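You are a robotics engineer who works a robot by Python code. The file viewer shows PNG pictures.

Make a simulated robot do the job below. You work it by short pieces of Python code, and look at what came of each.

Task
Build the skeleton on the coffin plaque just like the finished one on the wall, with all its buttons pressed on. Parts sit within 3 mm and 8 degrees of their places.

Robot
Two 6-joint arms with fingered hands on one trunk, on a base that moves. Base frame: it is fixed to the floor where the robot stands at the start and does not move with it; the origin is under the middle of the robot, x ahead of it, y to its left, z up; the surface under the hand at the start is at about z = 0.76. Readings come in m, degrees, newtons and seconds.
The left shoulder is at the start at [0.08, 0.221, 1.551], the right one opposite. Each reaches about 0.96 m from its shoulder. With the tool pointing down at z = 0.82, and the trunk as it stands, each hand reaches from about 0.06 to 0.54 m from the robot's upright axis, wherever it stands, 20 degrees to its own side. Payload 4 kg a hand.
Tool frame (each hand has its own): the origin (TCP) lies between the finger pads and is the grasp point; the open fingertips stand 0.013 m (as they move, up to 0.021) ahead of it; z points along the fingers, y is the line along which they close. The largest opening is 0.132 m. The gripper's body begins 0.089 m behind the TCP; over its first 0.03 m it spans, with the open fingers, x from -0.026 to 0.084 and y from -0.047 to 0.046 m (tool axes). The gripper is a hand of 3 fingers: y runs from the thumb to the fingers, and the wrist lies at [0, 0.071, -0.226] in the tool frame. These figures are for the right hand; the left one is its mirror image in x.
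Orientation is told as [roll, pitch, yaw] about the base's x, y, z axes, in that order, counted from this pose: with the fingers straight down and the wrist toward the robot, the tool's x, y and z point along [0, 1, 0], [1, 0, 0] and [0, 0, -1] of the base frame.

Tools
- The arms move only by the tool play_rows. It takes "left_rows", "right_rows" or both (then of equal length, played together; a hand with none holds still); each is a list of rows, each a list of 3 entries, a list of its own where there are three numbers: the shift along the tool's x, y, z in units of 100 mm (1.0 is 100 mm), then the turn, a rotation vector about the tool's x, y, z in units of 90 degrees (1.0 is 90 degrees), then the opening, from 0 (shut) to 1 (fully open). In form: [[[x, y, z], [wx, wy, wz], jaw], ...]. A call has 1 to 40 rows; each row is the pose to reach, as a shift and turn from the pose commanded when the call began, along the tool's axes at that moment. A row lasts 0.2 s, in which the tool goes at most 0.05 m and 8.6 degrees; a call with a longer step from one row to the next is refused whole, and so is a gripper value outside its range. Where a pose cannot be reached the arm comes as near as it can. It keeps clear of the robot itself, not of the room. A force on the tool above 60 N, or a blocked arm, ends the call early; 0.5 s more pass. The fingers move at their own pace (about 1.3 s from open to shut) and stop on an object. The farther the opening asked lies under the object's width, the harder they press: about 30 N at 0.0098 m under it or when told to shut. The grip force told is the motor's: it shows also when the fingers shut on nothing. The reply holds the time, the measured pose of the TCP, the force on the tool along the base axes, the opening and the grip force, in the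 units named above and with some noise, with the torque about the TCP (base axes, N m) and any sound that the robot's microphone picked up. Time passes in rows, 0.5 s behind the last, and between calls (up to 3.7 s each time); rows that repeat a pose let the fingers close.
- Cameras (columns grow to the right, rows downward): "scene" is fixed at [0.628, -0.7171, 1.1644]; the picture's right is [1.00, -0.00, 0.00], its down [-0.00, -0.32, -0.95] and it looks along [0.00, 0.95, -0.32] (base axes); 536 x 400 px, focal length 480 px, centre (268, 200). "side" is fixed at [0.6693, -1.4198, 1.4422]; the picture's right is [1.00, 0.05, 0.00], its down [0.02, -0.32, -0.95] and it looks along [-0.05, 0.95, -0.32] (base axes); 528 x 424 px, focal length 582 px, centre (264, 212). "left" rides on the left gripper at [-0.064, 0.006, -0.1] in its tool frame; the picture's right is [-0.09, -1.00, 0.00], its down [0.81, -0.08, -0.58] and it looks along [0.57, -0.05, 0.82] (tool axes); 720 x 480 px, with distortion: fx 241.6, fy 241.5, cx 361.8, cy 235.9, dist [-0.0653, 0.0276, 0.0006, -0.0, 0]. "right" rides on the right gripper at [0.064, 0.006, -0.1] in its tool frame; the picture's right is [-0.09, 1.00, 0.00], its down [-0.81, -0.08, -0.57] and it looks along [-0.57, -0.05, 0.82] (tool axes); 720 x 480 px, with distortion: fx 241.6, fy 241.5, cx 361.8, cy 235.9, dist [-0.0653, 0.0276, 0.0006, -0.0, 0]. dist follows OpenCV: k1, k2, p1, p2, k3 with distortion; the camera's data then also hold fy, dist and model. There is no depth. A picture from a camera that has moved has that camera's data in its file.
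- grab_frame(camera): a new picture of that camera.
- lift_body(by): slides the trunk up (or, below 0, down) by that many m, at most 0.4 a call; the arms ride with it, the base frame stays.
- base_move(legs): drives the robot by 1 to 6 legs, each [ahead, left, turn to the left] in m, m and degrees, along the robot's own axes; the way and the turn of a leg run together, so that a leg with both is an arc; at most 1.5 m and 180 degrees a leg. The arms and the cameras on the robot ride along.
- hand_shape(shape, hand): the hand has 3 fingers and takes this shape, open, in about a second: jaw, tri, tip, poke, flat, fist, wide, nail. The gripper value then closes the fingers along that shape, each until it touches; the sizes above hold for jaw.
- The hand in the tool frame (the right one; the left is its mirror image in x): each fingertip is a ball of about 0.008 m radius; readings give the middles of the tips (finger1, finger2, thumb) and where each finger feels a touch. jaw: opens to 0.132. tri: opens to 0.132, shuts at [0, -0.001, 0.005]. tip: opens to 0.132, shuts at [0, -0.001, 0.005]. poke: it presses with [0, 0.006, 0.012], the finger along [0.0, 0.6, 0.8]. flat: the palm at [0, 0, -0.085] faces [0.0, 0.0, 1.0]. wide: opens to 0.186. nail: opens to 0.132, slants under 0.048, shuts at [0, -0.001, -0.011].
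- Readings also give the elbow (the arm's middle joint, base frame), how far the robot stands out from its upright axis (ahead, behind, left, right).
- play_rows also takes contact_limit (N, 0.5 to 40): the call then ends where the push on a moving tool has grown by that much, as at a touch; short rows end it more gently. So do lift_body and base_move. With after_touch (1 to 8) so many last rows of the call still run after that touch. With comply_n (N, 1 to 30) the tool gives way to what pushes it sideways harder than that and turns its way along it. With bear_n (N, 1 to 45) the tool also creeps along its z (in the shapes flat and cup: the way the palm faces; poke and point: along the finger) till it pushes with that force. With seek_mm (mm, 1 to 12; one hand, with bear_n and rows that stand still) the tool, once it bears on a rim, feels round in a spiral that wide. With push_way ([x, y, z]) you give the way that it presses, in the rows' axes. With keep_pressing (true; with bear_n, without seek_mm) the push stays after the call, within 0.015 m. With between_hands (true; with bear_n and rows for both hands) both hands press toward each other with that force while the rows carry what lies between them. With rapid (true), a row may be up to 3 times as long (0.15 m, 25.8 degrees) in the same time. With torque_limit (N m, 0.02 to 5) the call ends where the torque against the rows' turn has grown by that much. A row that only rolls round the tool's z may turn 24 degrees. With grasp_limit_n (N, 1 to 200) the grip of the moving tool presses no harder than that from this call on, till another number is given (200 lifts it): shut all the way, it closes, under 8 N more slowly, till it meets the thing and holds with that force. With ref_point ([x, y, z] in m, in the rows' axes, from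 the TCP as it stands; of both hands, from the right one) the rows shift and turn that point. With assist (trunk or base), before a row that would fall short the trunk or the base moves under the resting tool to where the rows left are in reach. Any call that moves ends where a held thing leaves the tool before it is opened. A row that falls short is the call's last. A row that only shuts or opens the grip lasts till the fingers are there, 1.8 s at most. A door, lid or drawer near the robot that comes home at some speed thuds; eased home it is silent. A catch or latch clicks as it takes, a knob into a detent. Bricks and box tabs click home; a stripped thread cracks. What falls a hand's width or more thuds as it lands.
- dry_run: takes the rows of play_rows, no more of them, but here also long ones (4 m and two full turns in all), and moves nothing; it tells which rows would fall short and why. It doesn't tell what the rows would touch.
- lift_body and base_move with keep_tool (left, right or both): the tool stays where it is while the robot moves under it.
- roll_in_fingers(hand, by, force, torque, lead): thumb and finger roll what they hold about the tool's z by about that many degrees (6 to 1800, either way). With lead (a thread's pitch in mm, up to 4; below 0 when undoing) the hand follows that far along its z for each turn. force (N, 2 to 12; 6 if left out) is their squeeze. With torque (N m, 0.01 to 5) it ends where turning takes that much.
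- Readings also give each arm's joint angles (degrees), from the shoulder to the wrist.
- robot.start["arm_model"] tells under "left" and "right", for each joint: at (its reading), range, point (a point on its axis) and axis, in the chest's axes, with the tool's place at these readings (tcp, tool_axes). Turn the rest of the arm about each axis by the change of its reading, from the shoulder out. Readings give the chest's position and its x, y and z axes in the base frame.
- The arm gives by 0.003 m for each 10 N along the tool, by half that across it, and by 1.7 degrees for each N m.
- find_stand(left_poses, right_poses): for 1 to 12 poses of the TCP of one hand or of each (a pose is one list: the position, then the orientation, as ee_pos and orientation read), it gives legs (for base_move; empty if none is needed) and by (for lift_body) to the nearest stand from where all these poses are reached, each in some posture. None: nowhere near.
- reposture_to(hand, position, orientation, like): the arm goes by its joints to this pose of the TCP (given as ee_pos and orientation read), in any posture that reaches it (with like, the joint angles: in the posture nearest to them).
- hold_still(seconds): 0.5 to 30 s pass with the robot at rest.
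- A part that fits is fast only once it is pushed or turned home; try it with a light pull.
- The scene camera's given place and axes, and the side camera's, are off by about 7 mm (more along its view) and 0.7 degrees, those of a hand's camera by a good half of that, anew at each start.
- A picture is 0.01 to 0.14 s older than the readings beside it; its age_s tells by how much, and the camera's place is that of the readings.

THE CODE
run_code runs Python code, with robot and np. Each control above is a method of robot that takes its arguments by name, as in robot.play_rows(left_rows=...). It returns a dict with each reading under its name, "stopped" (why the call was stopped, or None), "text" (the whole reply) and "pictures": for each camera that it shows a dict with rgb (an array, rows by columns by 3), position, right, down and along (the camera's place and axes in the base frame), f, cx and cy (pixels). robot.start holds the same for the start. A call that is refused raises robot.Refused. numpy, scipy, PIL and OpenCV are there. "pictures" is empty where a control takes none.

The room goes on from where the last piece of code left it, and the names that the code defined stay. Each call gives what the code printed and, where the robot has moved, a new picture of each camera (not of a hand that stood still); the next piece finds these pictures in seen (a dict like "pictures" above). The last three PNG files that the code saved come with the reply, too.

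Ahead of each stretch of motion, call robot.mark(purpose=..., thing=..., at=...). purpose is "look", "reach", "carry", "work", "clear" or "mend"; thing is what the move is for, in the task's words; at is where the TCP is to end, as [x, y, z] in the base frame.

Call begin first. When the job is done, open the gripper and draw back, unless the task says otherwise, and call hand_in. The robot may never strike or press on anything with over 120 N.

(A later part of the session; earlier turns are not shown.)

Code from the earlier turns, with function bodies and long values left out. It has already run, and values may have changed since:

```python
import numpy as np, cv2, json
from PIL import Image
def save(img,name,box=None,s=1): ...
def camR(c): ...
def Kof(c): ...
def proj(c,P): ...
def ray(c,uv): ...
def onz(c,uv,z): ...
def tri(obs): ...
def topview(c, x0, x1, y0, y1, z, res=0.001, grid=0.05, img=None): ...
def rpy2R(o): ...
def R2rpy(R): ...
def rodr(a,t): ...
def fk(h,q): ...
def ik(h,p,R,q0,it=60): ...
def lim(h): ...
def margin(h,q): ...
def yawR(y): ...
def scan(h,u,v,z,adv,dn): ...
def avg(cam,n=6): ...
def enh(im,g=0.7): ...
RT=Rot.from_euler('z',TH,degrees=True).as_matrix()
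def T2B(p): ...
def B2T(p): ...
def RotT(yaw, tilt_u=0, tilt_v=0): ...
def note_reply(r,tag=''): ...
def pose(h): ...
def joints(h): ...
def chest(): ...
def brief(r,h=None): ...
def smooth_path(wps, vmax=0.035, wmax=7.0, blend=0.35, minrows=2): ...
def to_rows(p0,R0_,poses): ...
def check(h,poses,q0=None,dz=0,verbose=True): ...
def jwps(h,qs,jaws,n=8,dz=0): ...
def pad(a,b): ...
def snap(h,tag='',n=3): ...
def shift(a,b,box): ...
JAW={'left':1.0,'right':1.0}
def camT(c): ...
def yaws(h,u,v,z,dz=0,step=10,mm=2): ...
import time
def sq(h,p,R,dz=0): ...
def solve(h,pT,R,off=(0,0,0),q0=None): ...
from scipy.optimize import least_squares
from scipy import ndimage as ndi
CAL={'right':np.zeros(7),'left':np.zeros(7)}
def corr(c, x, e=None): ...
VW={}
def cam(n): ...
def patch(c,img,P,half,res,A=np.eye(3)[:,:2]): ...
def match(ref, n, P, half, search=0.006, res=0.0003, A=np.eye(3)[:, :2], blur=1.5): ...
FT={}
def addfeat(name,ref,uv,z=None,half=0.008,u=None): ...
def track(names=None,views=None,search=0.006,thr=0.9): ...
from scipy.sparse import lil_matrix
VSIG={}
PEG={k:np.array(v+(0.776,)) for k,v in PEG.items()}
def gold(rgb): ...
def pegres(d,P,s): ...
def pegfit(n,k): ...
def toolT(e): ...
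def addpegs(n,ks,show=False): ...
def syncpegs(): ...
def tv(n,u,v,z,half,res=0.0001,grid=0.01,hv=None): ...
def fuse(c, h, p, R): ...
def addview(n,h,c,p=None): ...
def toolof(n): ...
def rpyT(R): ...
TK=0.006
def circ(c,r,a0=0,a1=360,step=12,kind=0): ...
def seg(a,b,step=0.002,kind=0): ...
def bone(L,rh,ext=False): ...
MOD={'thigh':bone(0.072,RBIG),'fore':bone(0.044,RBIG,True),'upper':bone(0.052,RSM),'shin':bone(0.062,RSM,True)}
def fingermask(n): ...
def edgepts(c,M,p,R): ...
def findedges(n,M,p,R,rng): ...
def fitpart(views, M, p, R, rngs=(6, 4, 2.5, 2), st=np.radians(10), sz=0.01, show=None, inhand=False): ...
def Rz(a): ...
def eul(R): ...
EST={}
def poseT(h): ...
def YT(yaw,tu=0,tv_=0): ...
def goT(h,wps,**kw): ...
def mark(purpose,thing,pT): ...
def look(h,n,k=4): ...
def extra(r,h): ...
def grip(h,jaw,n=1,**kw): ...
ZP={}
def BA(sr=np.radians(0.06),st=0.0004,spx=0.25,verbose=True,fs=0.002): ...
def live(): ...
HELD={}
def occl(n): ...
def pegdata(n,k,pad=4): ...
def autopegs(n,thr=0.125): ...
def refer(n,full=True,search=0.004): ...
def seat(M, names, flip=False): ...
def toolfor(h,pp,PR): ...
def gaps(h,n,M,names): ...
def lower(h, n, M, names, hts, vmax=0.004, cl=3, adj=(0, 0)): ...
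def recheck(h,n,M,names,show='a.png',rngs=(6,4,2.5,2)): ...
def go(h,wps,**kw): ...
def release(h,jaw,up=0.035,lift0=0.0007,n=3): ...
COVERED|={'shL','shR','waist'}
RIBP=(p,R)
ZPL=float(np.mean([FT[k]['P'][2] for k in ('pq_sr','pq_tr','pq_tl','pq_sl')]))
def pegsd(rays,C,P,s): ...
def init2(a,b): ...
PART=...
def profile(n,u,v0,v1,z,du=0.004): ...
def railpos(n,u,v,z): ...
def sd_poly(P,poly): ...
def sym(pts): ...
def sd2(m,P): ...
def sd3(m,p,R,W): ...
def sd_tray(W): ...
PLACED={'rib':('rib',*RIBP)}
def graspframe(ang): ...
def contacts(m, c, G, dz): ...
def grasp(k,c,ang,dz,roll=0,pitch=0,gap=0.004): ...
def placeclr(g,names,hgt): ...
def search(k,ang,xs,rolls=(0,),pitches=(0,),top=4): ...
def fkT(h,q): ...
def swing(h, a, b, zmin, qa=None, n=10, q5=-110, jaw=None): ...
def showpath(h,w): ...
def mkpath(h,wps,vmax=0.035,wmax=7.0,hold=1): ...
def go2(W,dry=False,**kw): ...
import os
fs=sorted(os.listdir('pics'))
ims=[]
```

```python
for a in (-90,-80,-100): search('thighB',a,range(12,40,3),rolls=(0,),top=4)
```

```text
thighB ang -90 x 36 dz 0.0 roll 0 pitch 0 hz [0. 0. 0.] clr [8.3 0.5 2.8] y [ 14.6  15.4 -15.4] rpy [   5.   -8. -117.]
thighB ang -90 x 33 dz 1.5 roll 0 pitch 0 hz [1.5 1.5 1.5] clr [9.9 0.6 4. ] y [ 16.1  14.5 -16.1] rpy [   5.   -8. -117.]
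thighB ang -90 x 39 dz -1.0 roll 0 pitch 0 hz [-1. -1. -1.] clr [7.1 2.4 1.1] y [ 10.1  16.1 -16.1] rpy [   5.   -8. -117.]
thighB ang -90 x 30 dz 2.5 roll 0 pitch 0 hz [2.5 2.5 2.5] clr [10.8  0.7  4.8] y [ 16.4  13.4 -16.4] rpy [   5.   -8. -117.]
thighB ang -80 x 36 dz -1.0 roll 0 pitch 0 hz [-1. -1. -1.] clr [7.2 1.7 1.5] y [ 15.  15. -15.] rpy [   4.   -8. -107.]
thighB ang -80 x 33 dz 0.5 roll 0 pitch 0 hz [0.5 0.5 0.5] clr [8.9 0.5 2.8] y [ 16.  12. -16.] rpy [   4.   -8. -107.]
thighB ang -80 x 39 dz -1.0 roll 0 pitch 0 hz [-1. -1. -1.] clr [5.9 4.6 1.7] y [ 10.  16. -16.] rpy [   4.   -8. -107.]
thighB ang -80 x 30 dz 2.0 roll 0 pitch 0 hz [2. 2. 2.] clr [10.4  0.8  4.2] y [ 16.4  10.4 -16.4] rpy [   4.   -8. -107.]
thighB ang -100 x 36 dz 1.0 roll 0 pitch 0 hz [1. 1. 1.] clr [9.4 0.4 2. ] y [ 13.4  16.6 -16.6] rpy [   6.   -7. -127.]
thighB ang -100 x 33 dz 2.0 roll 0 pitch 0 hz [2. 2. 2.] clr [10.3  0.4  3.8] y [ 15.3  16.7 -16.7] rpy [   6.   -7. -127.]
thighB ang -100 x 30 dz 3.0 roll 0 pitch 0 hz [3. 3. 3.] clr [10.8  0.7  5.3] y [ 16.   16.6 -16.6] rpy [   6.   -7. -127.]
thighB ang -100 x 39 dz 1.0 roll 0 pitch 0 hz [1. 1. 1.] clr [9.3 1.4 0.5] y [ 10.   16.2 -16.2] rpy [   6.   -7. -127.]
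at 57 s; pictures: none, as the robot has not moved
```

```python
def regrasp(G,**kw): 
    a=dict(c=G['c'],ang=G['ang'],dz=G['dz'],roll=G['roll'],pitch=G['pitch'],gap=G.get('gap',0.004)); a.update(kw); g=grasp(G['k'],**a); g['gap']=a['gap']; return g
def tipsin(n,p,R):
    tp,tR_=toolof(n); return np.array([R.T@(tp+tR_@t-p)*1e3 for t in VW[n]['tips']])
G=grasp('thighB',(0.036,0),-85,0.0005); print(G['open'],G['clr'],placeclr(G,['knL','hipL'],0.005)[0],rpyT(placeclr(G,['knL','hipL'],0.005)[1]))
EST['left']=toolof('M1'); mark('reach','thigh bone',G['tcp'])
r=goT('left',[(G['tcp']-0.024*G['R'][:,2],G['R'],G['open']/0.132+0.01)],vmax=0.02,wmax=4,hold=2); extra(r,'left')
look('left','M2'); refer('M2')
m,p,R=PART['thighB']
p1,R1_,info=fitpart(['M2'],MOD[m],p,R,rngs=(8,6,4,2.5,2),show='a.png'); print(np.round(p1,4),eul(R1_),info)
p,R,info=fitpart(['M2','M1'],MOD[m],p1,R1_); print(np.round(p,4),eul(R),info)
```

```text
0.021999999999996557 [0.00878199 0.00139322 0.00309713] [0.0007 0.0007 0.0007] [   0.            0.         -120.40830564]
left rows 8 unreached 0 margin 30.7 max joint step 5 end q [  16   33   64  -23  -75 -125]
left T [0.828  0.437  0.8113] rpyT [   4.1   -8.  -112.2] F [-0.6, 0.6, 0.2] op 0.0246 grip 0.1 q [  16   32   66  -23  -75 -125]
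t 59.4 stopped: None
['left_mean force: [0.1, -0.07, -0.17]', 'left_ft_torque: [-0.01, 0.0, 0.04]', 'left_fingertips: [[-0.0118, 0.0201, 0.0048], [0.0123, 0.0198, 0.0051], [0.0001, -0.0214, 0.0031]]', "left joints allow a turn about the tool's z of: [40.0, -70.0]"]
cost 90.7 of 294
right rot [-0.45 -0.05  0.14] +- [0.07 0.05 0.04] mm [-4.3 -1.8  0.2] +- [0.3 0.3 0.5] f -0.0008
left rot [ 0.36 -0.04  0.33] +- [0.1  0.08 0.06] mm [-2.4  1.5 -3.9] +- [0.5 0.8 0.8] f -0.0000
  M2 1 rms 0.12 worst wrL 0.1 e [ 0.03 -0.02  0.04] [-0.1 -0.3 -0.1]
  pegs ['wrL'] feats []
[0.7951 0.4458 0.7828] [ -6.6  -4.  -26.7] {'n': [134], 'med': 0.12, 'sd': [0.04, 0.04, 0.28, 0.84, 0.49, 0.07], 'bias': [0.14, -0.16]}
[0.795  0.4457 0.7813] [ -7.   -5.7 -26.6] {'n': [134, 112], 'med': 0.15, 'sd': [0.04, 0.04, 0.12, 0.73, 0.16, 0.05], 'bias': [0.14, -0.11]}
at 59 s; pictures: scene, left, side, a.png
```

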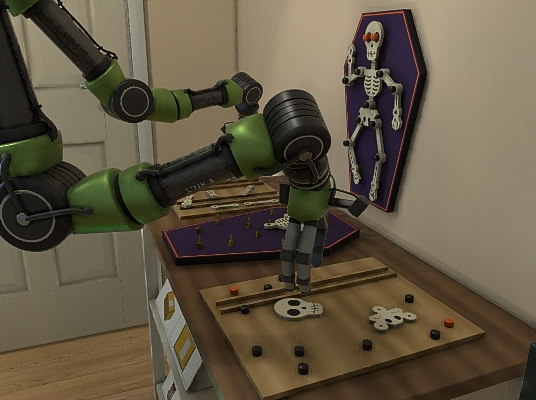

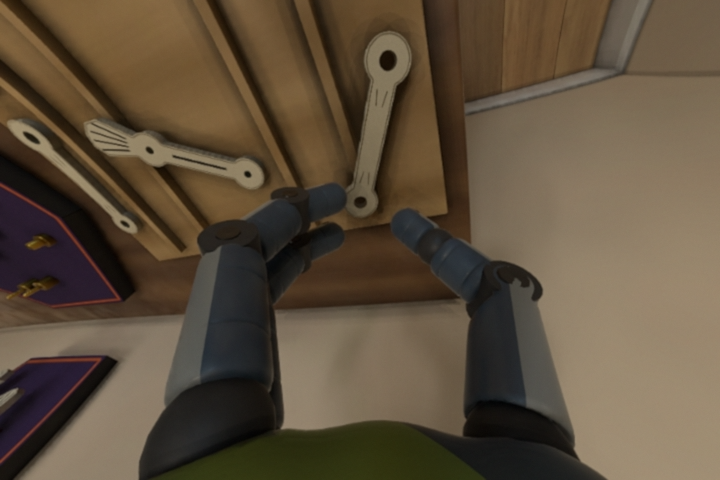

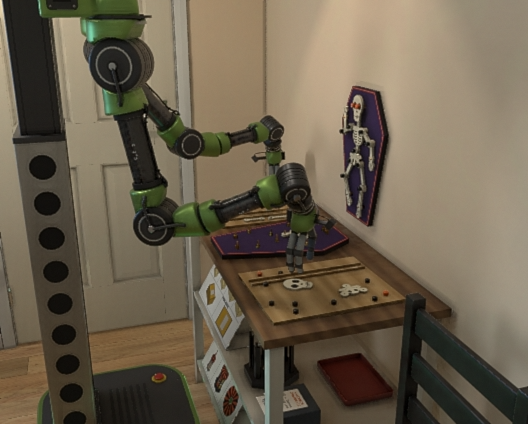

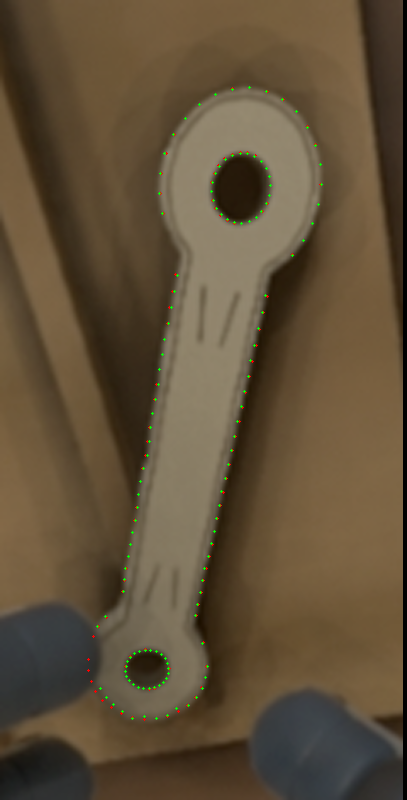

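```python
def descend(h,G,n,vmax=0.005,cl=2.5,extra_dz=0.0):
    EST[h]=toolof(n); t=G['tcp']+extra_dz*G['R'][:,2]
    r=goT(h,[(t-0.011*G['R'][:,2],G['R'],None),(t,G['R'],None)],vmax=vmax,wmax=2,contact_limit=cl,hold=1); extra(r,h); return r
def seepart(h,n,k,show='a.png',rngs=(10,6,4,2.5,2),st=np.radians(1.0),sz=0.0005,ref=False):
    look(h,n)
    if ref: refer(n,full=False)
    else: VW[n]['out']=True
    m,p,R=PART[k]; p1,R1_,info=fitpart(n,MOD[m],p,R,rngs=rngs,st=st,sz=sz,show=show)
    print(k,'moved',np.round((p1-p)*1e3,1),eul(R.T@R1_),info,'\n tips in part',np.round(tipsin(n,p1,R1_),1).tolist())
    tp,tR_=toolof(n); EST[h]=(tp,tR_); return p1,R1_
def take(h,n,p,R): tp,tR_=toolof(n); HELD[h]=(tR_.T@(p-tp),tR_.T@R)
PART['thighB']=(m,p,R); G=regrasp(G); print(G['clr'])
r=descend('left',G,'M2')
p,R=seepart('left','M3','thighB'); print('planned',np.round(G['tips'][:,-1]*1e3,1).tolist())
```

```text
[0.00821658 0.00085534 0.00275794]
left rows 8 unreached 0 margin 40.6 max joint step 2 end q [  15   32   61  -24  -71 -122]
left T [0.8289 0.431  0.7865] rpyT [   5.5   -7.8 -112.3] F [0.2, -0.1, 0.7] op 0.0246 grip 0.0 q [  15   31   63  -24  -71 -122]
t 61.2 stopped: None
['left_ft_torque: [-0.01, 0.0, -0.01]', 'left_fingertips: [[-0.0118, 0.0201, 0.0048], [0.0123, 0.0198, 0.0051], [-0.0003, -0.0196, 0.0043]]', 'left_touch: [-, -, [-0.0046, -0.0224, 0.0143]]', "left joints allow a turn about the tool's z of: [40.0, -60.0]"]
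thighB moved [0.3 0.1 0.3] [0.4 0.8 0.2] {'n': [137], 'med': 0.17, 'sd': [0.04, 0.03, 0.19, 0.67, 0.37, 0.07], 'bias': [0.1, -0.33]} 
 tips in part [[27.1, -19.8, -3.4], [51.1, -17.5, -3.2], [35.2, 20.7, -3.2]]
planned [[49.4, -15.5, -2.5], [25.5, -17.6, -2.5], [34.1, 21.3, -2.5]]
at 61 s; pictures: scene, left, side, a.png
```

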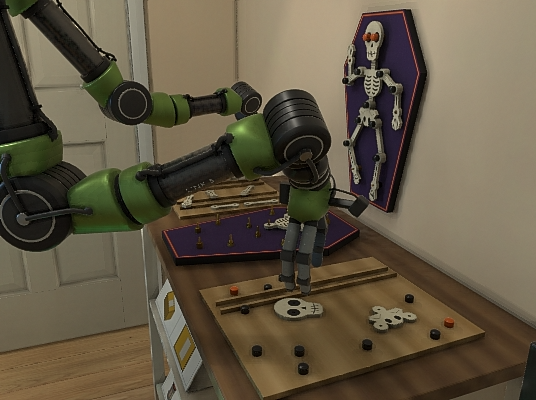

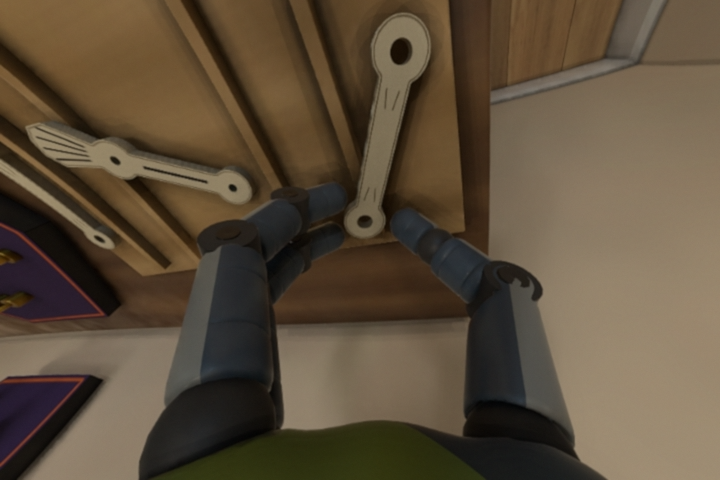

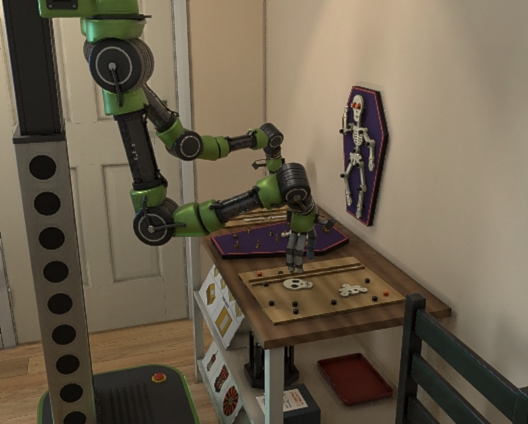

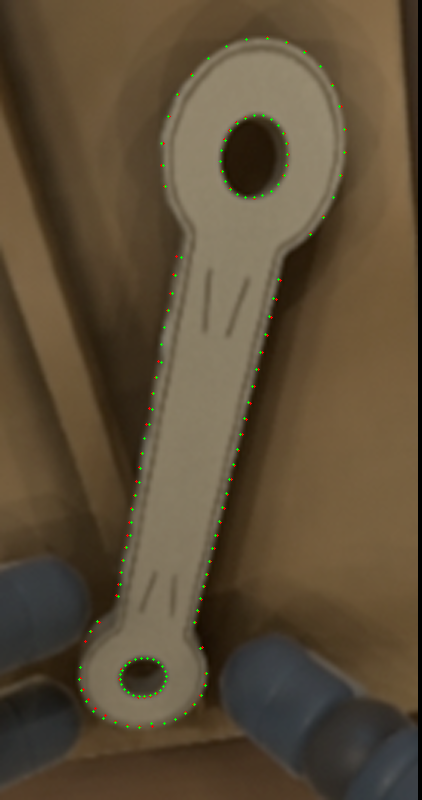

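```python
PART['thighB']=('thigh',p,R)
r=grip('left',0.0,4,grasp_limit_n=12)
p,R=seepart('left','M4','thighB',st=np.radians(3),sz=0.001)
```

```text
left T [0.8288 0.431  0.7865] rpyT [   5.5   -7.8 -112.3] F [0.3, 0.2, 0.8] op 0.0133 grip 9.6 q [  15   31   63  -24  -71 -122]
t 62.8 stopped: None
['left_mean force: [-0.14, 0.13, 0.47]', 'left_ft_torque: [-0.01, 0.0, -0.01]', 'left_fingertips: [[-0.0121, 0.014, 0.0051], [0.0115, 0.0141, 0.0044], [0.0, -0.0144, 0.0037]]', 'left_touch: [[-0.0079, 0.01, 0.0048], [0.0063, 0.0099, 0.0054], [0.0002, -0.0084, 0.0037]]', "left joints allow a turn about the tool's z of: [40.0, -60.0]"]
thighB moved [1.1 1.3 0.5] [ 3.1  0.8 -3.4] {'n': [124], 'med': 0.12, 'sd': [0.03, 0.03, 0.18, 0.72, 0.35, 0.06], 'bias': [0.07, -0.46]} 
 tips in part [[26.6, -14.0, -3.3], [50.0, -10.6, -2.0], [34.5, 15.9, -3.5]]
at 63 s; pictures: scene, left, side, a.png
```

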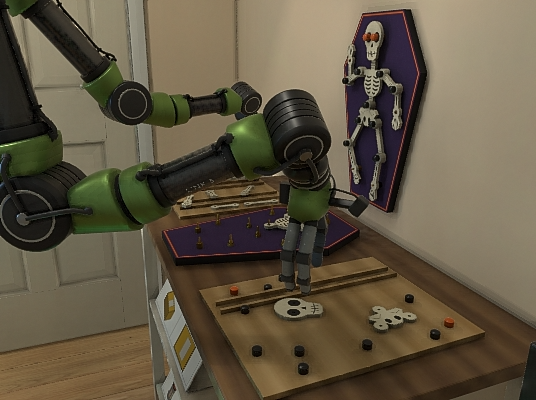

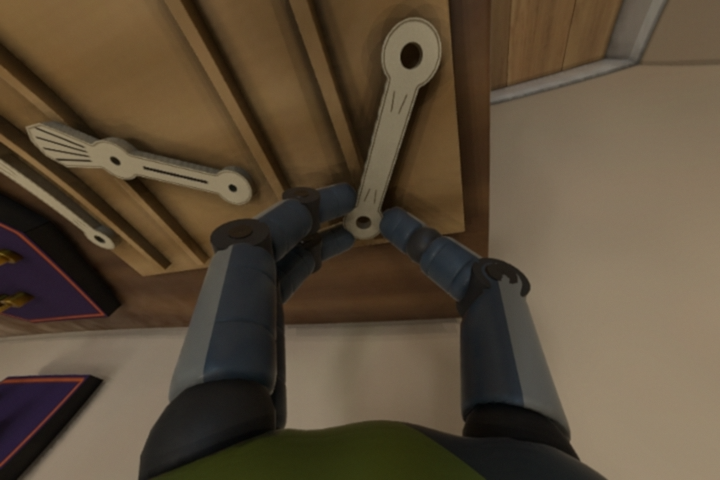

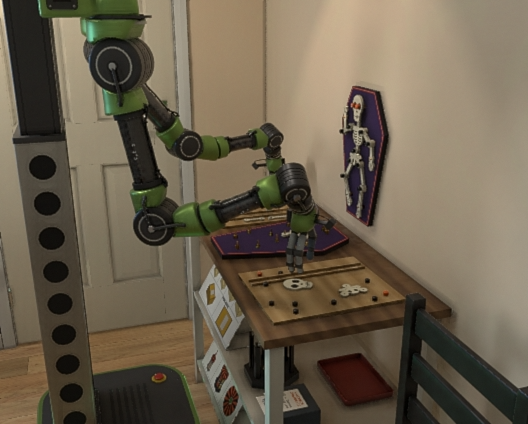

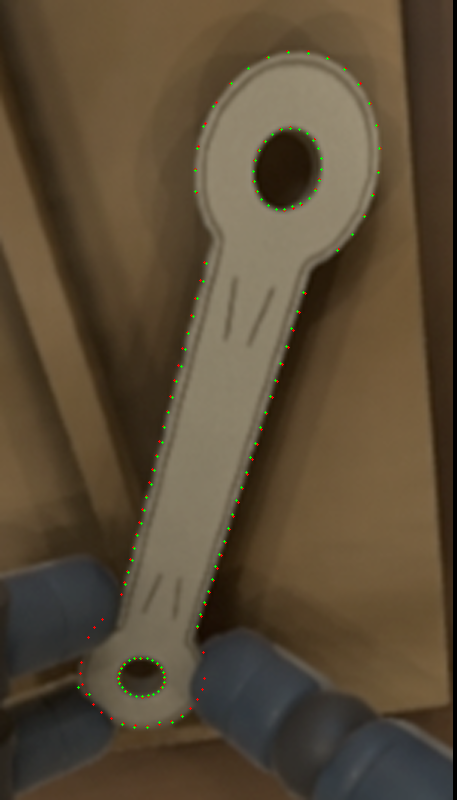

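```python
take('left','M4',p,R); del PART['thighB']
def carry(h,m,names,thing,hover=0.034,zc=0.835,hold=2,vmax=0.03,wmax=6.5,via=None):
    xy,PR=seat(MOD[m],names); hp,hR=toolfor(h,np.r_[xy,ZPL+hover+TK],PR); p0,R0_=EST[h]
    print('to',np.round(hp,4),np.round(rpyT(hR),1),sq(h,hp,RT@hR),sq(h,hp-[0,0,0.028],RT@hR))
    mark('carry',thing,hp-[0,0,0.028]); d=hp-p0; d[2]=0; d/=np.linalg.norm(d)
    w=[(np.r_[p0[:2],zc-0.008],R0_,None)]+(via or [])+[(np.r_[(hp-0.025*d)[:2],max(zc,hp[2]+0.008)],hR,None),(hp,hR,None)]
    r=goT(h,w,vmax=vmax,wmax=wmax,hold=hold); extra(r,h); return r
def recheck(h,n,m,names,show='a.png',rngs=(8,6,4,2.5,2),st=np.radians(1.0),sz=0.0005):
    M=MOD[m]; look(h,n); refer(n,full=True)
    ph,Rh,info=fitpart(n,M,*HELD[h],inhand=True,show=show,rngs=rngs,st=st,sz=sz); print('in hand moved',np.round((ph-HELD[h][0])*1e3,1),eul(HELD[h][1].T@Rh),info); HELD[h]=(ph,Rh)
    EST[h]=toolof(n); return gaps(h,n,M,names)
NM=['knL','hipL']
r=carry('left','thigh',NM,'thigh bone')
H=recheck('left','M5','thigh',NM)
```

```text
to [0.6791 0.0531 0.819 ] [   1.5   -3.9 -117.2] [-31, 16, 92, -38, -105, -97] m10 [-31, 15, 88, -37, -101, -94] m14
left rows 20 unreached 0 margin 9.9 max joint step 5 end q [ -31   16   92  -38 -105  -97]
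left T [0.6784 0.0548 0.819 ] rpyT [   1.3   -3.8 -117.1] F [-0.1, 0.0, 0.8] op 0.0142 grip 11.8 q [ -31   15   93  -38 -105  -97]
t 67.7 stopped: None
['left_mean force: [-0.25, 0.32, -0.31]', 'left_ft_torque: [-0.02, 0.0, -0.03]', 'left_fingertips: [[-0.0121, 0.014, 0.0051], [0.0116, 0.0126, 0.0045], [0.0003, -0.0135, 0.0025]]', 'left_touch: [[-0.0083, 0.0095, 0.0055], [0.0075, 0.0093, 0.0042], [0.0004, -0.0082, 0.0032]]', "left joints allow a turn about the tool's z of: [80.0, -10.0]"]
cost 97.2 of 308
right rot [-0.45 -0.05  0.14] +- [0.06 0.05 0.04] mm [-4.2 -1.8  0.2] +- [0.2 0.3 0.5] f -0.0007
left rot [ 0.39 -0.07  0.35] +- [0.08 0.05 0.05] mm [-2.8  1.6 -3.6] +- [0.4 0.6 0.7] f 0.0005
  M5 7 rms 0.15 worst pq_tr 0.3 e [ 0.   -0.04 -0.  ] [-0.4  0.   0.1]
  pegs ['eyeL', 'eyeR', 'knR'] feats ['pel_a', 'skull_n', 'pq_tr', 'pq_sl']
in hand moved [0.4 0.2 0.1] [ 1.  -0.4 -0.4] {'n': [125], 'med': 0.1, 'sd': [0.04, 0.04, 0.18, 0.78, 0.31, 0.06], 'bias': [0.06, -0.34]}
part [  1.1  -0.3 -35.8] hole bottoms minus pegs (mm): [[-0.9, 1.4, 33.6], [-1.3, 1.2, 34.0]]
at 68 s; pictures: scene, left, side, a.png
```

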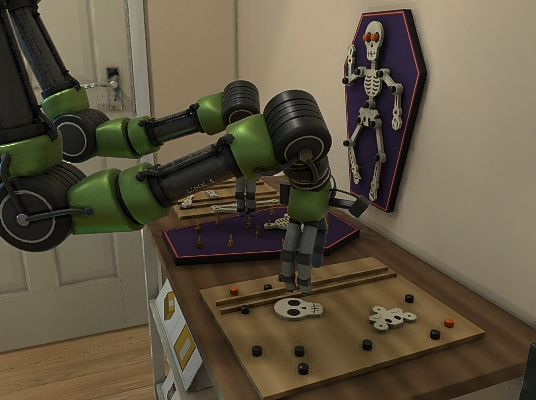

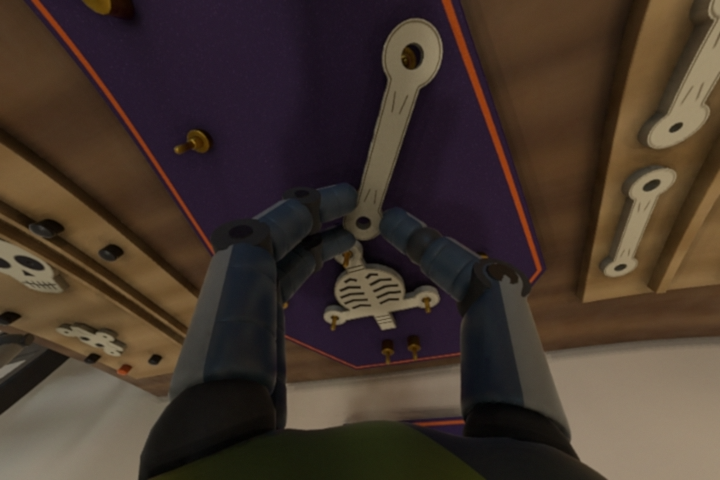

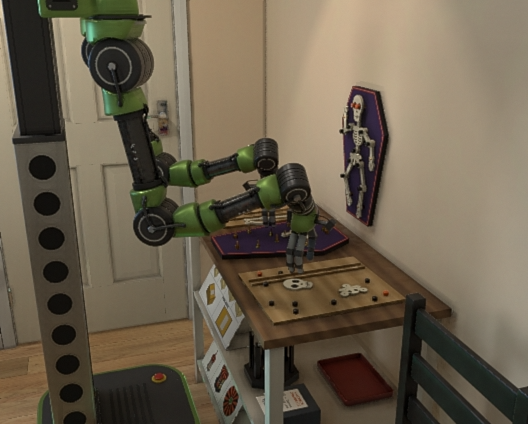

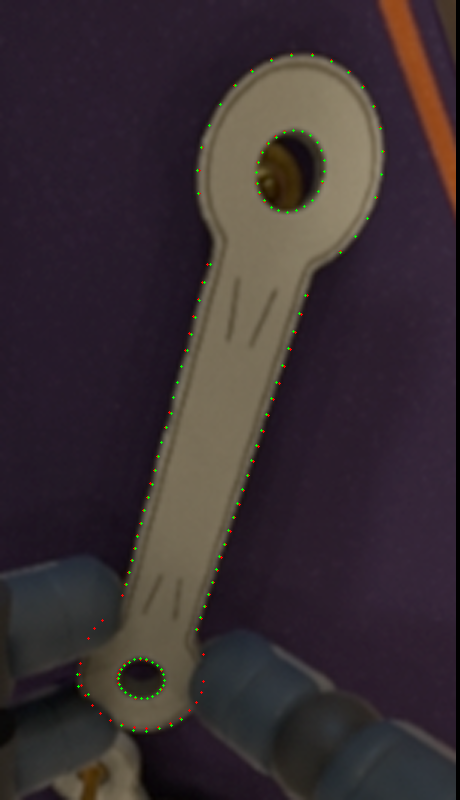

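```python
SV=['sv%d'%i for i in range(6)]
for k,q in zip(SV,[(0.4995,-0.047),(0.786,-0.1085),(0.8955,-0.0465),(0.8955,0.0925),(0.786,0.1555),(0.4995,0.094)]):
    FT[k]=dict(P=np.r_[q,ZPL],obs={},peg=True,vertex=True)
LINES={}
def stripe(n,rng=0.004):
    c=cam(n); a=VW[n]['c']['rgb'].astype(np.float32); red=a[...,0]-a[...,2]; out=[]
    for i in range(6):
        A,B=FT[SV[i]]['P'],FT[SV[(i+1)%6]]['P']; L=np.linalg.norm(B-A); t=(B-A)/L; nn=np.cross(t,[0,0,1.])
        for s in np.linspace(0.012,L-0.012,5 if L<0.2 else 9):
            P=A+s*t
            if (P-c['position'])@c['along']<0.04: continue
            o=np.arange(-0.0036,0.00361,0.0002); best=None; off=0
            for it in range(3):
                G=P+(o+off)[:,None,None]*nn+np.linspace(-0.004,0.004,9)[None,:,None]*t; uv=proj(c,G)
                if uv[...,0].min()<2 or uv[...,0].max()>717 or uv[...,1].min()<2 or uv[...,1].max()>477: best=None; break
                I=ndi.map_coordinates(red,[uv[...,1],uv[...,0]],order=1); m=I.mean(1); pk=m.max()
                if pk<45: best=None; break
                w=np.maximum(m-0.55*pk,0); off+=(w*o).sum()/w.sum(); best=(m,I,uv)
            if best is None or abs(off)>rng: continue
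            m,I,uv=best; k=len(o)//2; wpx=np.linalg.norm(uv[k+8,4]-uv[k-8,4])
            if max(m[:4].min(),m[-4:].min())>0.4*m.max() or I[k].min()<0.7*m.max() or wpx<2.2: continue
            ui=np.round(uv[[0,k,-1]][:,[0,4,8]]).astype(int)
            if fingermask(n)[ui[...,1],ui[...,0]].any(): continue
            out.append((i,*proj(c,P+off*nn)))
    LINES[n]=np.array(out).reshape(-1,3); return len(out)
from scipy.optimize._numdiff import approx_derivative,group_columns
def BA(sr=np.radians(0.06),st=0.0004,spx=0.25,verbose=True,fs=0.002,only=None):
    vn=[n for n in VW if not VW[n].get('out')] if only is None else [only]
    fn=[k for k,f in FT.items() if len(f['obs'])>=2 or f.get('vertex')]
    x0=np.r_[CAL['right'],CAL['left'],np.concatenate([VW[n]['e'] for n in vn]),np.concatenate([FT[k]['P'] for k in fn])]
    o=14+6*len(vn); sv=np.array([fn.index(k) for k in SV])
    byv={n:[(i,FT[k]['obs'][n],FT[k].get('w',1.0)) for i,k in enumerate(fn) if n in FT[k]['obs']] for n in vn}
    byv={n:(np.array([a[0] for a in l],int),np.array([a[1] for a in l]).reshape(-1,2),np.array([a[2] for a in l])) for n,l in byv.items()}
    ln={}
    for n in vn:
        if len(LINES.get(n,[])):
            c=cam(n); Lr=ray(c,LINES[n][:,1:])@camR(c).T; i=LINES[n][:,0].astype(int); ln[n]=(sv[i],sv[(i+1)%6],Lr)
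    pri=np.r_[[np.radians(0.5)]*3,[0.004]*3,fs]; zk=[k for k in ZP if k in fn]; zi=[fn.index(k) for k in zk]; f0={h:CAL[h][6] for h in CAL}
    rob=lambda d,a:d*np.sqrt(np.log1p(a*a/4)*4/(a*a+1e-12))
    def res(x,raw=False):
        C={'right':x[:7],'left':x[7:14]}; Pts=x[o:].reshape(-1,3); out=[]; rr={}
        for i,n in enumerate(vn):
            e=x[14+6*i:20+6*i]; idx,uv,w=byv[n]; h=VW[n]['h']; c=corr(VW[n]['c'],C[h],e)
            if len(idx):
                d=proj(c,Pts[idx])-uv; rr[n]=d; d=d*w[:,None]/spx; out.append(rob(d,np.linalg.norm(d,axis=1,keepdims=True)).ravel())
            if n in ln:
                a,b,Lr=ln[n]; N=np.cross(Pts[a]-c['position'],Pts[b]-c['position']); N/=np.linalg.norm(N,axis=1,keepdims=True)
                d=(N*((Lr*[1,1,1+C[h][6]-f0[h]])@camR(c))).sum(1)*241; rr[n+'#']=d; d=d/0.35; out.append(rob(d,np.abs(d)))
            a,b=VSIG.get(n,(sr,st)); out.append(e/np.r_[[a]*3,[b]*3])
        out.append(np.array([(Pts[i,2]-ZP[k][0])/ZP[k][1] for i,k in zip(zi,zk)]))
        out.append((Pts[sv,2]-Pts[np.roll(sv,1),2])/0.0002)
        out+= [x[:7]/pri,x[7:14]/pri]
        return rr if raw else np.concatenate(out)
    x=x0.copy(); r0=res(x); m=len(r0)
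    if only is not None:
        def r6(e): y=x0.copy(); y[14:20]=e*1e-3; return res(y)
        f=least_squares(r6,x0[14:20]*1e3); x[14:20]=f.x*1e-3; VW[only]['e']=x[14:20].copy()
    else:
        Sp=lil_matrix((m,len(x0)),dtype=int); row=0
        for i,n in enumerate(vn):
            idx=byv[n][0]; hc=0 if VW[n]['h']=='right' else 7; r00=row
            for j in idx: Sp[row:row+2,o+3*j:o+3*j+3]=1; row+=2
            if n in ln:
                for a,b in zip(*ln[n][:2]): Sp[row,o+3*a:o+3*a+3]=1; Sp[row,o+3*b:o+3*b+3]=1; row+=1
            Sp[r00:row,hc:hc+7]=1; Sp[r00:row+6,14+6*i:20+6*i]=1; row+=6
        for j in zi: Sp[row,o+3*j+2]=1; row+=1
        for j in sv: Sp[row:row+6,o+3*j+2]=1
        row+=6; Sp[row:,:14]=1
        Sp=Sp.tocsc(); grp=group_columns(Sp); lam=1e-7
        for it in range(15):
            J=approx_derivative(res,x,method='2-point',abs_step=1e-7,sparsity=(Sp,grp),f0=r0); H=(J.T@J).toarray()
            for _ in range(8):
                dx=-np.linalg.solve(H+lam*np.diag(np.diag(H))+1e-1*np.eye(len(x)),J.T@r0); r1=res(x+dx)
                if r1@r1<r0@r0: break
                lam*=10
            else: break
            done=r0@r0-r1@r1<5e-2; x+=dx; r0=r1; lam/=5
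            if done: break
        sd=np.sqrt(np.diag(np.linalg.inv(H+1e-1*np.eye(len(x)))))
        CAL['right']=x[:7].copy(); CAL['left']=x[7:14].copy()
        for i,n in enumerate(vn): VW[n]['e']=x[14+6*i:20+6*i].copy()
        for i,k in enumerate(fn): FT[k]['P']=x[o+3*i:o+3*i+3].copy(); FT[k]['sd']=sd[o+3*i:o+3*i+3]
        syncpegs()
    rr=res(x,True)
    if verbose is True and only is None:
        print('cost %.1f of %d'%(r0@r0,m-len(x)))
        for j,h in enumerate(('right','left')):
            print(h,'rot',np.round(np.degrees(CAL[h][:3]),2),'+-',np.round(np.degrees(sd[7*j:7*j+3]),2),'mm',np.round(CAL[h][3:6]*1e3,1),'+-',np.round(sd[7*j+3:7*j+6]*1e3,1),'f %.4f'%CAL[h][6])
    for n in (vn if verbose is True else verbose or []):
        s=''
        if n in rr: d=np.linalg.norm(rr[n],axis=1); s+='%d pts rms %.2f worst %s %.1f'%(len(d),np.sqrt(np.mean(d**2)),fn[byv[n][0][d.argmax()]],d.max())
        if n+'#' in rr: s+='; %d line pts rms %.2f'%(len(rr[n+'#']),np.sqrt(np.mean(rr[n+'#']**2)))
        print(' ',n,s,'e',np.round(np.degrees(VW[n]['e'][:3]),2),np.round(VW[n]['e'][3:]*1e3,1))
def refer(n,full=True,search=0.004):
    track(live(),views=[n],search=search); autopegs(n); stripe(n); BA(verbose=False,only=n)
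    got=autopegs(n); track(live(),views=[n],search=0.002); stripe(n); BA(verbose=[n],only=None if full else n)
def partfeats(name,n,p,R,pts,half=0.009):
    for i,q in enumerate(pts):
        W=p+R@np.r_[q,0]; addfeat('%s%d'%(name,i),n,proj(cam(n),W),W[2],half); FT['%s%d'%(name,i)]['obs'][n]=FT['%s%d'%(name,i)]['uv']
partfeats('ribp','V14',*RIBP,[(-0.018,0.013),(-0.018,-0.013),(-0.038,0)],0.0095)
track(['ribp0','ribp1','ribp2'],views=['V15','M1','M5'])
for it in range(2):
    print([(n,stripe(n)) for n in VW if not VW[n].get('out')]); t0=time.time(); BA(verbose=(it==1)); print(time.time()-t0)
print([np.round(FT[k]['P'],4).tolist() for k in SV]); print({k:np.round(v,4).tolist() for k,v in PEG.items()})
H=gaps('left','M5',MOD['thigh'],NM)
```

```text
[('R0', 0), ('R1', 16), ('W1', 2), ('W4', 11), ('V1', 13), ('V2', 7), ('L0', 0), ('L1', 5), ('L4', 5), ('L5', 5), ('V3', 4), ('V4', 2), ('V6', 4), ('V8', 7), ('V11', 13), ('V12', 14), ('V13', 14), ('V14', 17), ('M1', 0), ('V15', 3), ('M2', 3), ('M5', 10)]
1.9289498329162598
[('R0', 0), ('R1', 16), ('W1', 2), ('W4', 11), ('V1', 13), ('V2', 7), ('L0', 0), ('L1', 5), ('L4', 5), ('L5', 5), ('V3', 4), ('V4', 2), ('V6', 4), ('V8', 7), ('V11', 13), ('V12', 14), ('V13', 14), ('V14', 17), ('M1', 0), ('V15', 3), ('M2', 3), ('M5', 10)]
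cost 105.1 of 462
right rot [-0.42 -0.08  0.14] +- [0.05 0.04 0.04] mm [-4.2 -1.8  0.3] +- [0.2 0.3 0.5] f -0.0006
left rot [ 0.4  -0.06  0.35] +- [0.06 0.05 0.04] mm [-2.9  1.7 -3.5] +- [0.4 0.5 0.6] f 0.0005
  R0 8 pts rms 0.10 worst tr_a 0.3 e [ 0.    0.01 -0.01] [ 0.  -0.  -0.1]
  R1 21 pts rms 0.16 worst tr_c 0.5; 16 line pts rms 0.07 e [-0.03  0.03 -0.  ] [-0.1 -0.8  0.5]
  W1 8 pts rms 0.20 worst tr_c 0.4; 2 line pts rms 0.01 e [-0.   -0.02 -0.03] [-0.1  0.1 -0.2]
  W4 21 pts rms 0.12 worst tr_b 0.4; 11 line pts rms 0.02 e [-0.08  0.    0.03] [0.3 0.6 0.1]
  V1 21 pts rms 0.13 worst w_f1 0.3; 13 line pts rms 0.04 e [-0.08  0.05  0.05] [ 0.3  0.4 -1.1]
  V2 10 pts rms 0.10 worst tr_b 0.2; 7 line pts rms 0.04 e [0.02 0.02 0.05] [ 0.3 -0.2 -0.2]
  L0 3 pts rms 0.04 worst sB_k 0.0 e [0.02 0.02 0.02] [ 0.2 -0.1 -0. ]
  L1 21 pts rms 0.10 worst tr_c 0.2; 5 line pts rms 0.05 e [-0.01 -0.03  0.09] [ 0.4  0.  -0.1]
  L4 17 pts rms 0.09 worst shR 0.2; 5 line pts rms 0.02 e [-0.02  0.04 -0.1 ] [ 0.   0.3 -0.4]
  L5 16 pts rms 0.07 worst fA_h 0.2; 5 line pts rms 0.06 e [ 0.   -0.03  0.01] [-0.3 -0.1  0.2]
  V3 5 pts rms 0.16 worst tr_b 0.3; 4 line pts rms 0.05 e [ 0.   -0.03  0.05] [-0.2 -0.4  0.2]
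  V4 4 pts rms 0.18 worst tr_c 0.3; 2 line pts rms 0.08 e [ 0.    0.02 -0.05] [ 0.1  0.3 -0. ]
  V6 5 pts rms 0.15 worst tr_c 0.2; 4 line pts rms 0.09 e [ 0.03  0.   -0.03] [ 0.2 -0.4  0.2]
  V8 5 pts rms 0.84 worst tr_c 1.8; 7 line pts rms 0.07 e [ 0.02 -0.02 -0.  ] [ 0.1 -0.2 -0.3]
  V11 13 pts rms 0.07 worst eyeR 0.1; 13 line pts rms 0.04 e [ 0.01 -0.01 -0.04] [-0.2 -0.2  0. ]
  V12 10 pts rms 0.07 worst w_bl 0.1; 14 line pts rms 0.04 e [ 0.04 -0.04 -0.04] [-0.6  0.2  0.5]
  V13 9 pts rms 0.06 worst pq_tr 0.1; 14 line pts rms 0.03 e [ 0.01  0.04 -0.01] [ 0.2 -0.4  0.5]
  V14 16 pts rms 0.11 worst eyeR 0.3; 17 line pts rms 0.04 e [ 0.01 -0.03  0.05] [-0.1  0.6  0.2]
  M1 5 pts rms 0.21 worst tr_c 0.5 e [-0.02  0.06 -0.03] [0.2 0.2 0.3]
  V15 8 pts rms 0.12 worst anR 0.2; 3 line pts rms 0.07 e [ 0.01 -0.   -0.01] [-0.4 -0.4  0.1]
  M2 1 pts rms 0.12 worst wrL 0.1; 3 line pts rms 0.02 e [ 0.03 -0.02  0.04] [-0.1 -0.3 -0.1]
  M5 10 pts rms 0.13 worst pq_tr 0.2; 10 line pts rms 0.04 e [ 0.01 -0.04 -0.01] [-0.5  0.   0.1]
0.5415747165679932
[[0.4985, -0.0467, 0.7779], [0.7851, -0.1095, 0.778], [0.8941, -0.0468, 0.778], [0.8949, 0.0918, 0.778], [0.7865, 0.1561, 0.778], [0.499, 0.0956, 0.778]]
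{'eyeL': [0.8498, 0.0367, 0.7776], 'eyeR': [0.8496, 0.0088, 0.7777], 'shL': [0.7799, 0.0651, 0.7778], 'shR': [0.7795, -0.019, 0.7777], 'elL': [0.7581, 0.1124, 0.778], 'wrL': [0.8021, 0.1161, 0.7778], 'elR': [0.7532, -0.0639, 0.7779], 'wrR': [0.7095, -0.0675, 0.7779], 'waist': [0.7137, 0.0235, 0.7779], 'hipL': [0.6779, 0.0516, 0.7779], 'hipR': [0.6774, -0.0039, 0.7779], 'knL': [0.619, 0.0935, 0.7782], 'knR': [0.6098, -0.029, 0.7777], 'anL': [0.565, 0.06, 0.7779], 'anR': [0.5485, -0.0201, 0.7783]}
part [  1.1  -0.3 -35.7] hole bottoms minus pegs (mm): [[-1.0, 1.4, 33.6], [-1.4, 1.2, 34.0]]
at 68 s; pictures: none, as the robot has not moved
```

```python
def lower(h,n,m,names,hts,vmax=0.004,cl=3,adj=(0,0),level=1.0):
    M=MOD[m]; xy,PR=seat(M,names); EST[h]=toolof(n)
    w=[toolfor(h,np.r_[xy+adj,ZPL+z+TK],PR)+(None,) for z in hts]
    r=goT(h,w,vmax=vmax,wmax=1.5,contact_limit=cl,hold=1); extra(r,h); return r
r=lower('left','M5','thigh',NM,[0.028,0.0145])
H=recheck('left','M6','thigh',NM)
```

```text
left rows 8 unreached 0 margin 10.2 max joint step 1 end q [ -30   16   88  -36 -103  -95]
left T [0.6811 0.0534 0.798 ] rpyT [   0.8   -4.9 -117.1] F [0.2, -0.4, -0.5] op 0.0142 grip 11.7 q [ -31   16   89  -36 -103  -95]
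t 69.5 stopped: None
['left_ft_torque: [-0.03, 0.01, 0.04]', 'left_fingertips: [[-0.0121, 0.014, 0.0051], [0.0116, 0.0126, 0.0045], [0.0003, -0.0135, 0.0025]]', 'left_touch: [[-0.0084, 0.0103, 0.0048], [0.0067, 0.0094, 0.0054], [0.0003, -0.0077, 0.0031]]', "left joints allow a turn about the tool's z of: [80.0, -20.0]"]
  M6 8 pts rms 0.13 worst pel_a 0.2; 10 line pts rms 0.03 e [-0.03  0.04 -0.04] [-0.2 -0.1 -0. ]
in hand moved [0.  0.1 0.2] [ 0.3 -0.2  0. ] {'n': [126], 'med': 0.11, 'sd': [0.04, 0.04, 0.2, 0.67, 0.32, 0.06], 'bias': [0.07, -0.26]}
part [  0.2   0.  -35.7] hole bottoms minus pegs (mm): [[0.9, -0.5, 13.6], [0.5, -0.7, 13.6]]
at 70 s; pictures: scene, left, side, a.png
```

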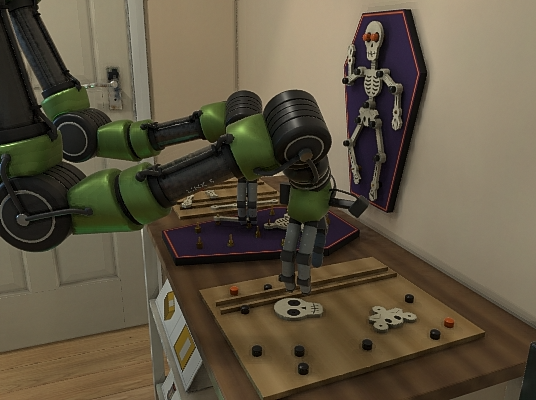

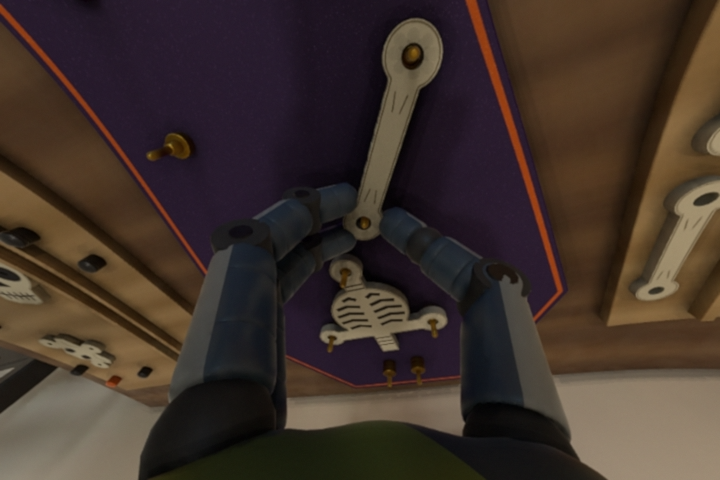

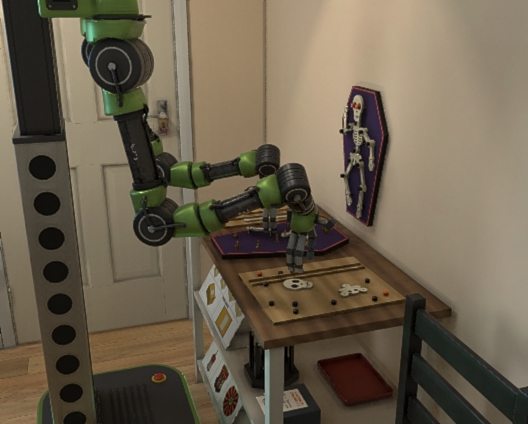

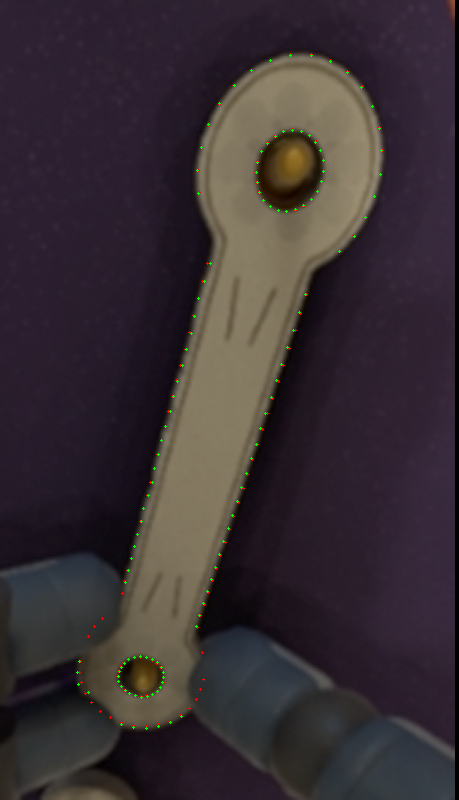

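```python
def lower(h,n,m,names,hts,vmax=0.004,cl=3,adj=(0,0),gain=0.7):
    M=MOD[m]; xy,PR=seat(M,names); EST[h]=toolof(n); tp,tR_=EST[h]; now=(tp+tR_@HELD[h][0])[:2]
    aim=now+gain*(xy+adj-now)
    w=[toolfor(h,np.r_[aim,ZPL+z+TK],PR)+(None,) for z in hts]
    r=goT(h,w,vmax=vmax,wmax=1.5,contact_limit=cl,hold=1); extra(r,h); return r
r=lower('left','M6','thigh',NM,[0.012,0.0078],vmax=0.002)
H=recheck('left','M7','thigh',NM)
```

```text
left rows 6 unreached 0 margin 12.5 max joint step 1 end q [ -30   16   87  -36 -102  -95]
left T [0.6803 0.0545 0.7935] rpyT [   0.7   -4.9 -116.6] F [0.4, 1.1, -0.6] op 0.0144 grip 12.3 q [ -31   16   88  -36 -103  -94]
t 71.0 stopped: None
['left_ft_torque: [0.0, 0.0, -0.02]', 'left_fingertips: [[-0.0121, 0.014, 0.0051], [0.0116, 0.0126, 0.0045], [0.0003, -0.0135, 0.0025]]', 'left_touch: [[-0.0082, 0.0102, 0.0055], [0.0069, 0.0084, 0.0036], [0.0006, -0.0072, 0.0031]]', "left joints allow a turn about the tool's z of: [80.0, -20.0]"]
  M7 7 pts rms 0.09 worst eyeL 0.1; 10 line pts rms 0.05 e [ 0.   -0.08 -0.04] [-0.7 -0.2  0.2]
in hand moved [ 0.1 -0.  -0. ] [ 0.3  0.4 -0.1] {'n': [124], 'med': 0.13, 'sd': [0.04, 0.04, 0.17, 0.67, 0.34, 0.06], 'bias': [-0.03, -0.27]}
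part [  0.6   0.4 -35.3] hole bottoms minus pegs (mm): [[0.2, -0.3, 8.5], [0.1, -0.1, 8.0]]
at 71 s; pictures: scene, left, side, a.png
```

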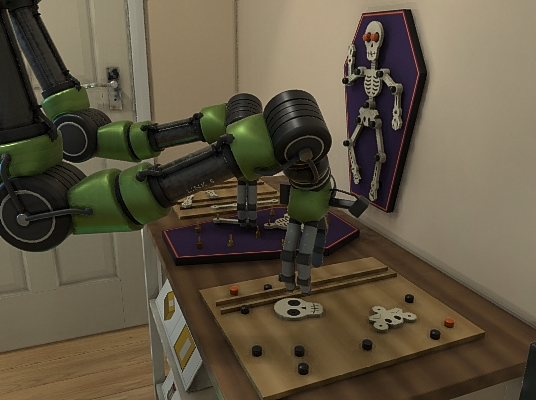

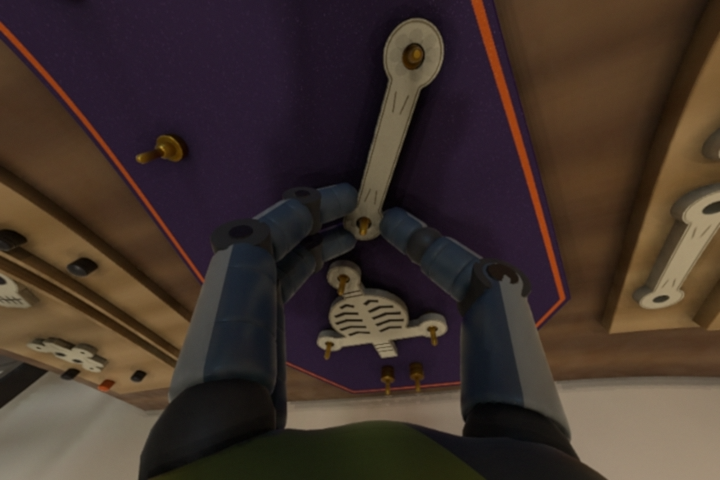

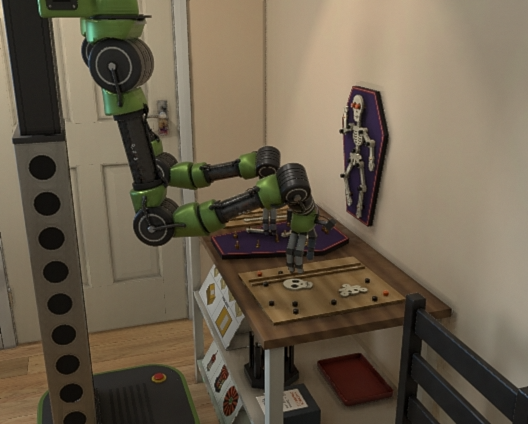

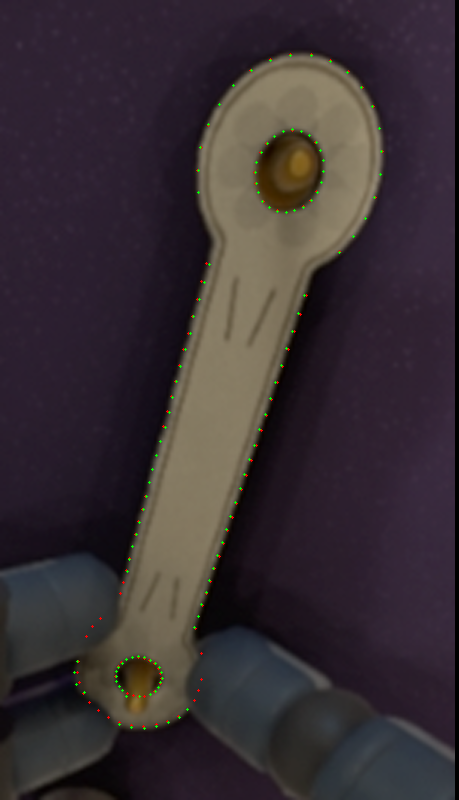

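```python
def placed(h,n,k,m,names,hgt,show='a.png'):
    COVERED.update(names); look(h,n); refer(n); xy,PR=seat(MOD[m],names); EST[h]=toolof(n)
    p,R,info=fitpart(n,MOD[m],np.r_[xy,ZPL+hgt+TK],PR,show=show,st=np.radians(3),sz=0.003); PLACED[k]=(m,p,R)
    H=p+(MOD[m]['holes']+[0,0,-TK])@R.T
    print(k,eul(R),info,'\n holes minus pegs',[np.round((a-np.r_[PEG[q][:2],ZPL])*1e3,1).tolist() for a,q in zip(H,names)])
mark('clear','thigh bone',EST['left'][0]+[0,0,0.045])
r=release('left',0.19,0.045)
placed('left','M8','thighL','thigh',NM,0.005)
mark('reach','second thigh bone',[0.771,0.217,0.77])
r=note_reply(robot.hand_shape(shape='nail',hand='left')); JAW['left']=1.0
tA=np.array([0.771,0.217,0.815])
wL=swing('left',EST['left'],(tA,YT(87.5)),0.88,qa=joints('left'),jaw=0.19); wL[1]=wL[1][:2]+(0.19,); showpath('left',wL)
go2({'left':wL},dry=True,wmax=7.5)
```

```text
left T [0.6795 0.0544 0.8404] rpyT [   0.7   -4.9 -116.6] F [0.3, 0.2, 1.5] op 0.0271 grip 0.0 q [ -30   17   94  -37 -108  -99]
t 73.5 stopped: None
['left_ft_torque: [0.02, -0.02, 0.01]', 'left_fingertips: [[-0.0122, 0.0202, 0.0052], [0.012, 0.0202, 0.0048], [-0.0003, -0.0214, 0.0036]]', "left joints allow a turn about the tool's z of: [80.0, -10.0]"]
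  M8 12 pts rms 0.19 worst eyeL 0.5; 10 line pts rms 0.03 e [ 0.03  0.06 -0.  ] [-0.   0.   0.8]
thighL [ -0.1   1.1 -35.5] {'n': [138], 'med': 0.13, 'sd': [0.05, 0.05, 0.37, 1.82, 0.64, 0.07], 'bias': [-0.04, 0.01]} 
 holes minus pegs [[0.1, 0.0, 6.6], [-0.1, 0.1, 5.2]]
    [0.689 0.071 0.858] [  13.   -2. -101.] tilt 13 wrist [0.63 0.02 1.08]
    [0.698 0.087 0.876] [ 25. -10. -88.] tilt 27 wrist [0.6  0.05 1.09]
    [0.707 0.103 0.879] [ 30. -23. -73.] tilt 37 wrist [0.6  0.08 1.09]
    [0.716 0.119 0.879] [ 25. -38. -52.] tilt 44 wrist [0.6  0.12 1.08]
    [0.726 0.136 0.879] [  4. -47. -19.] tilt 47 wrist [0.61 0.16 1.08]
    [0.735 0.152 0.879] [-20. -42.  17.] tilt 45 wrist [0.63 0.2  1.08]
    [0.744 0.168 0.879] [-29. -27.  41.] tilt 39 wrist [0.65 0.23 1.09]
    [0.753 0.184 0.875] [-26. -13.  56.] tilt 29 wrist [0.68 0.26 1.09]
    [0.762 0.201 0.848] [-13.  -3.  69.] tilt 13 wrist [0.74 0.28 1.07]
    [0.771 0.217 0.815] [ 0.  0. 88.] tilt 0 wrist [0.77 0.29 1.04]
left rows 34 unreached 0 margin 4.4 max joint step 7 end q [   4   25   76   41 -103   92]
34 ['every row is in reach']
at 74 s; pictures: scene, left, side, a.png
```

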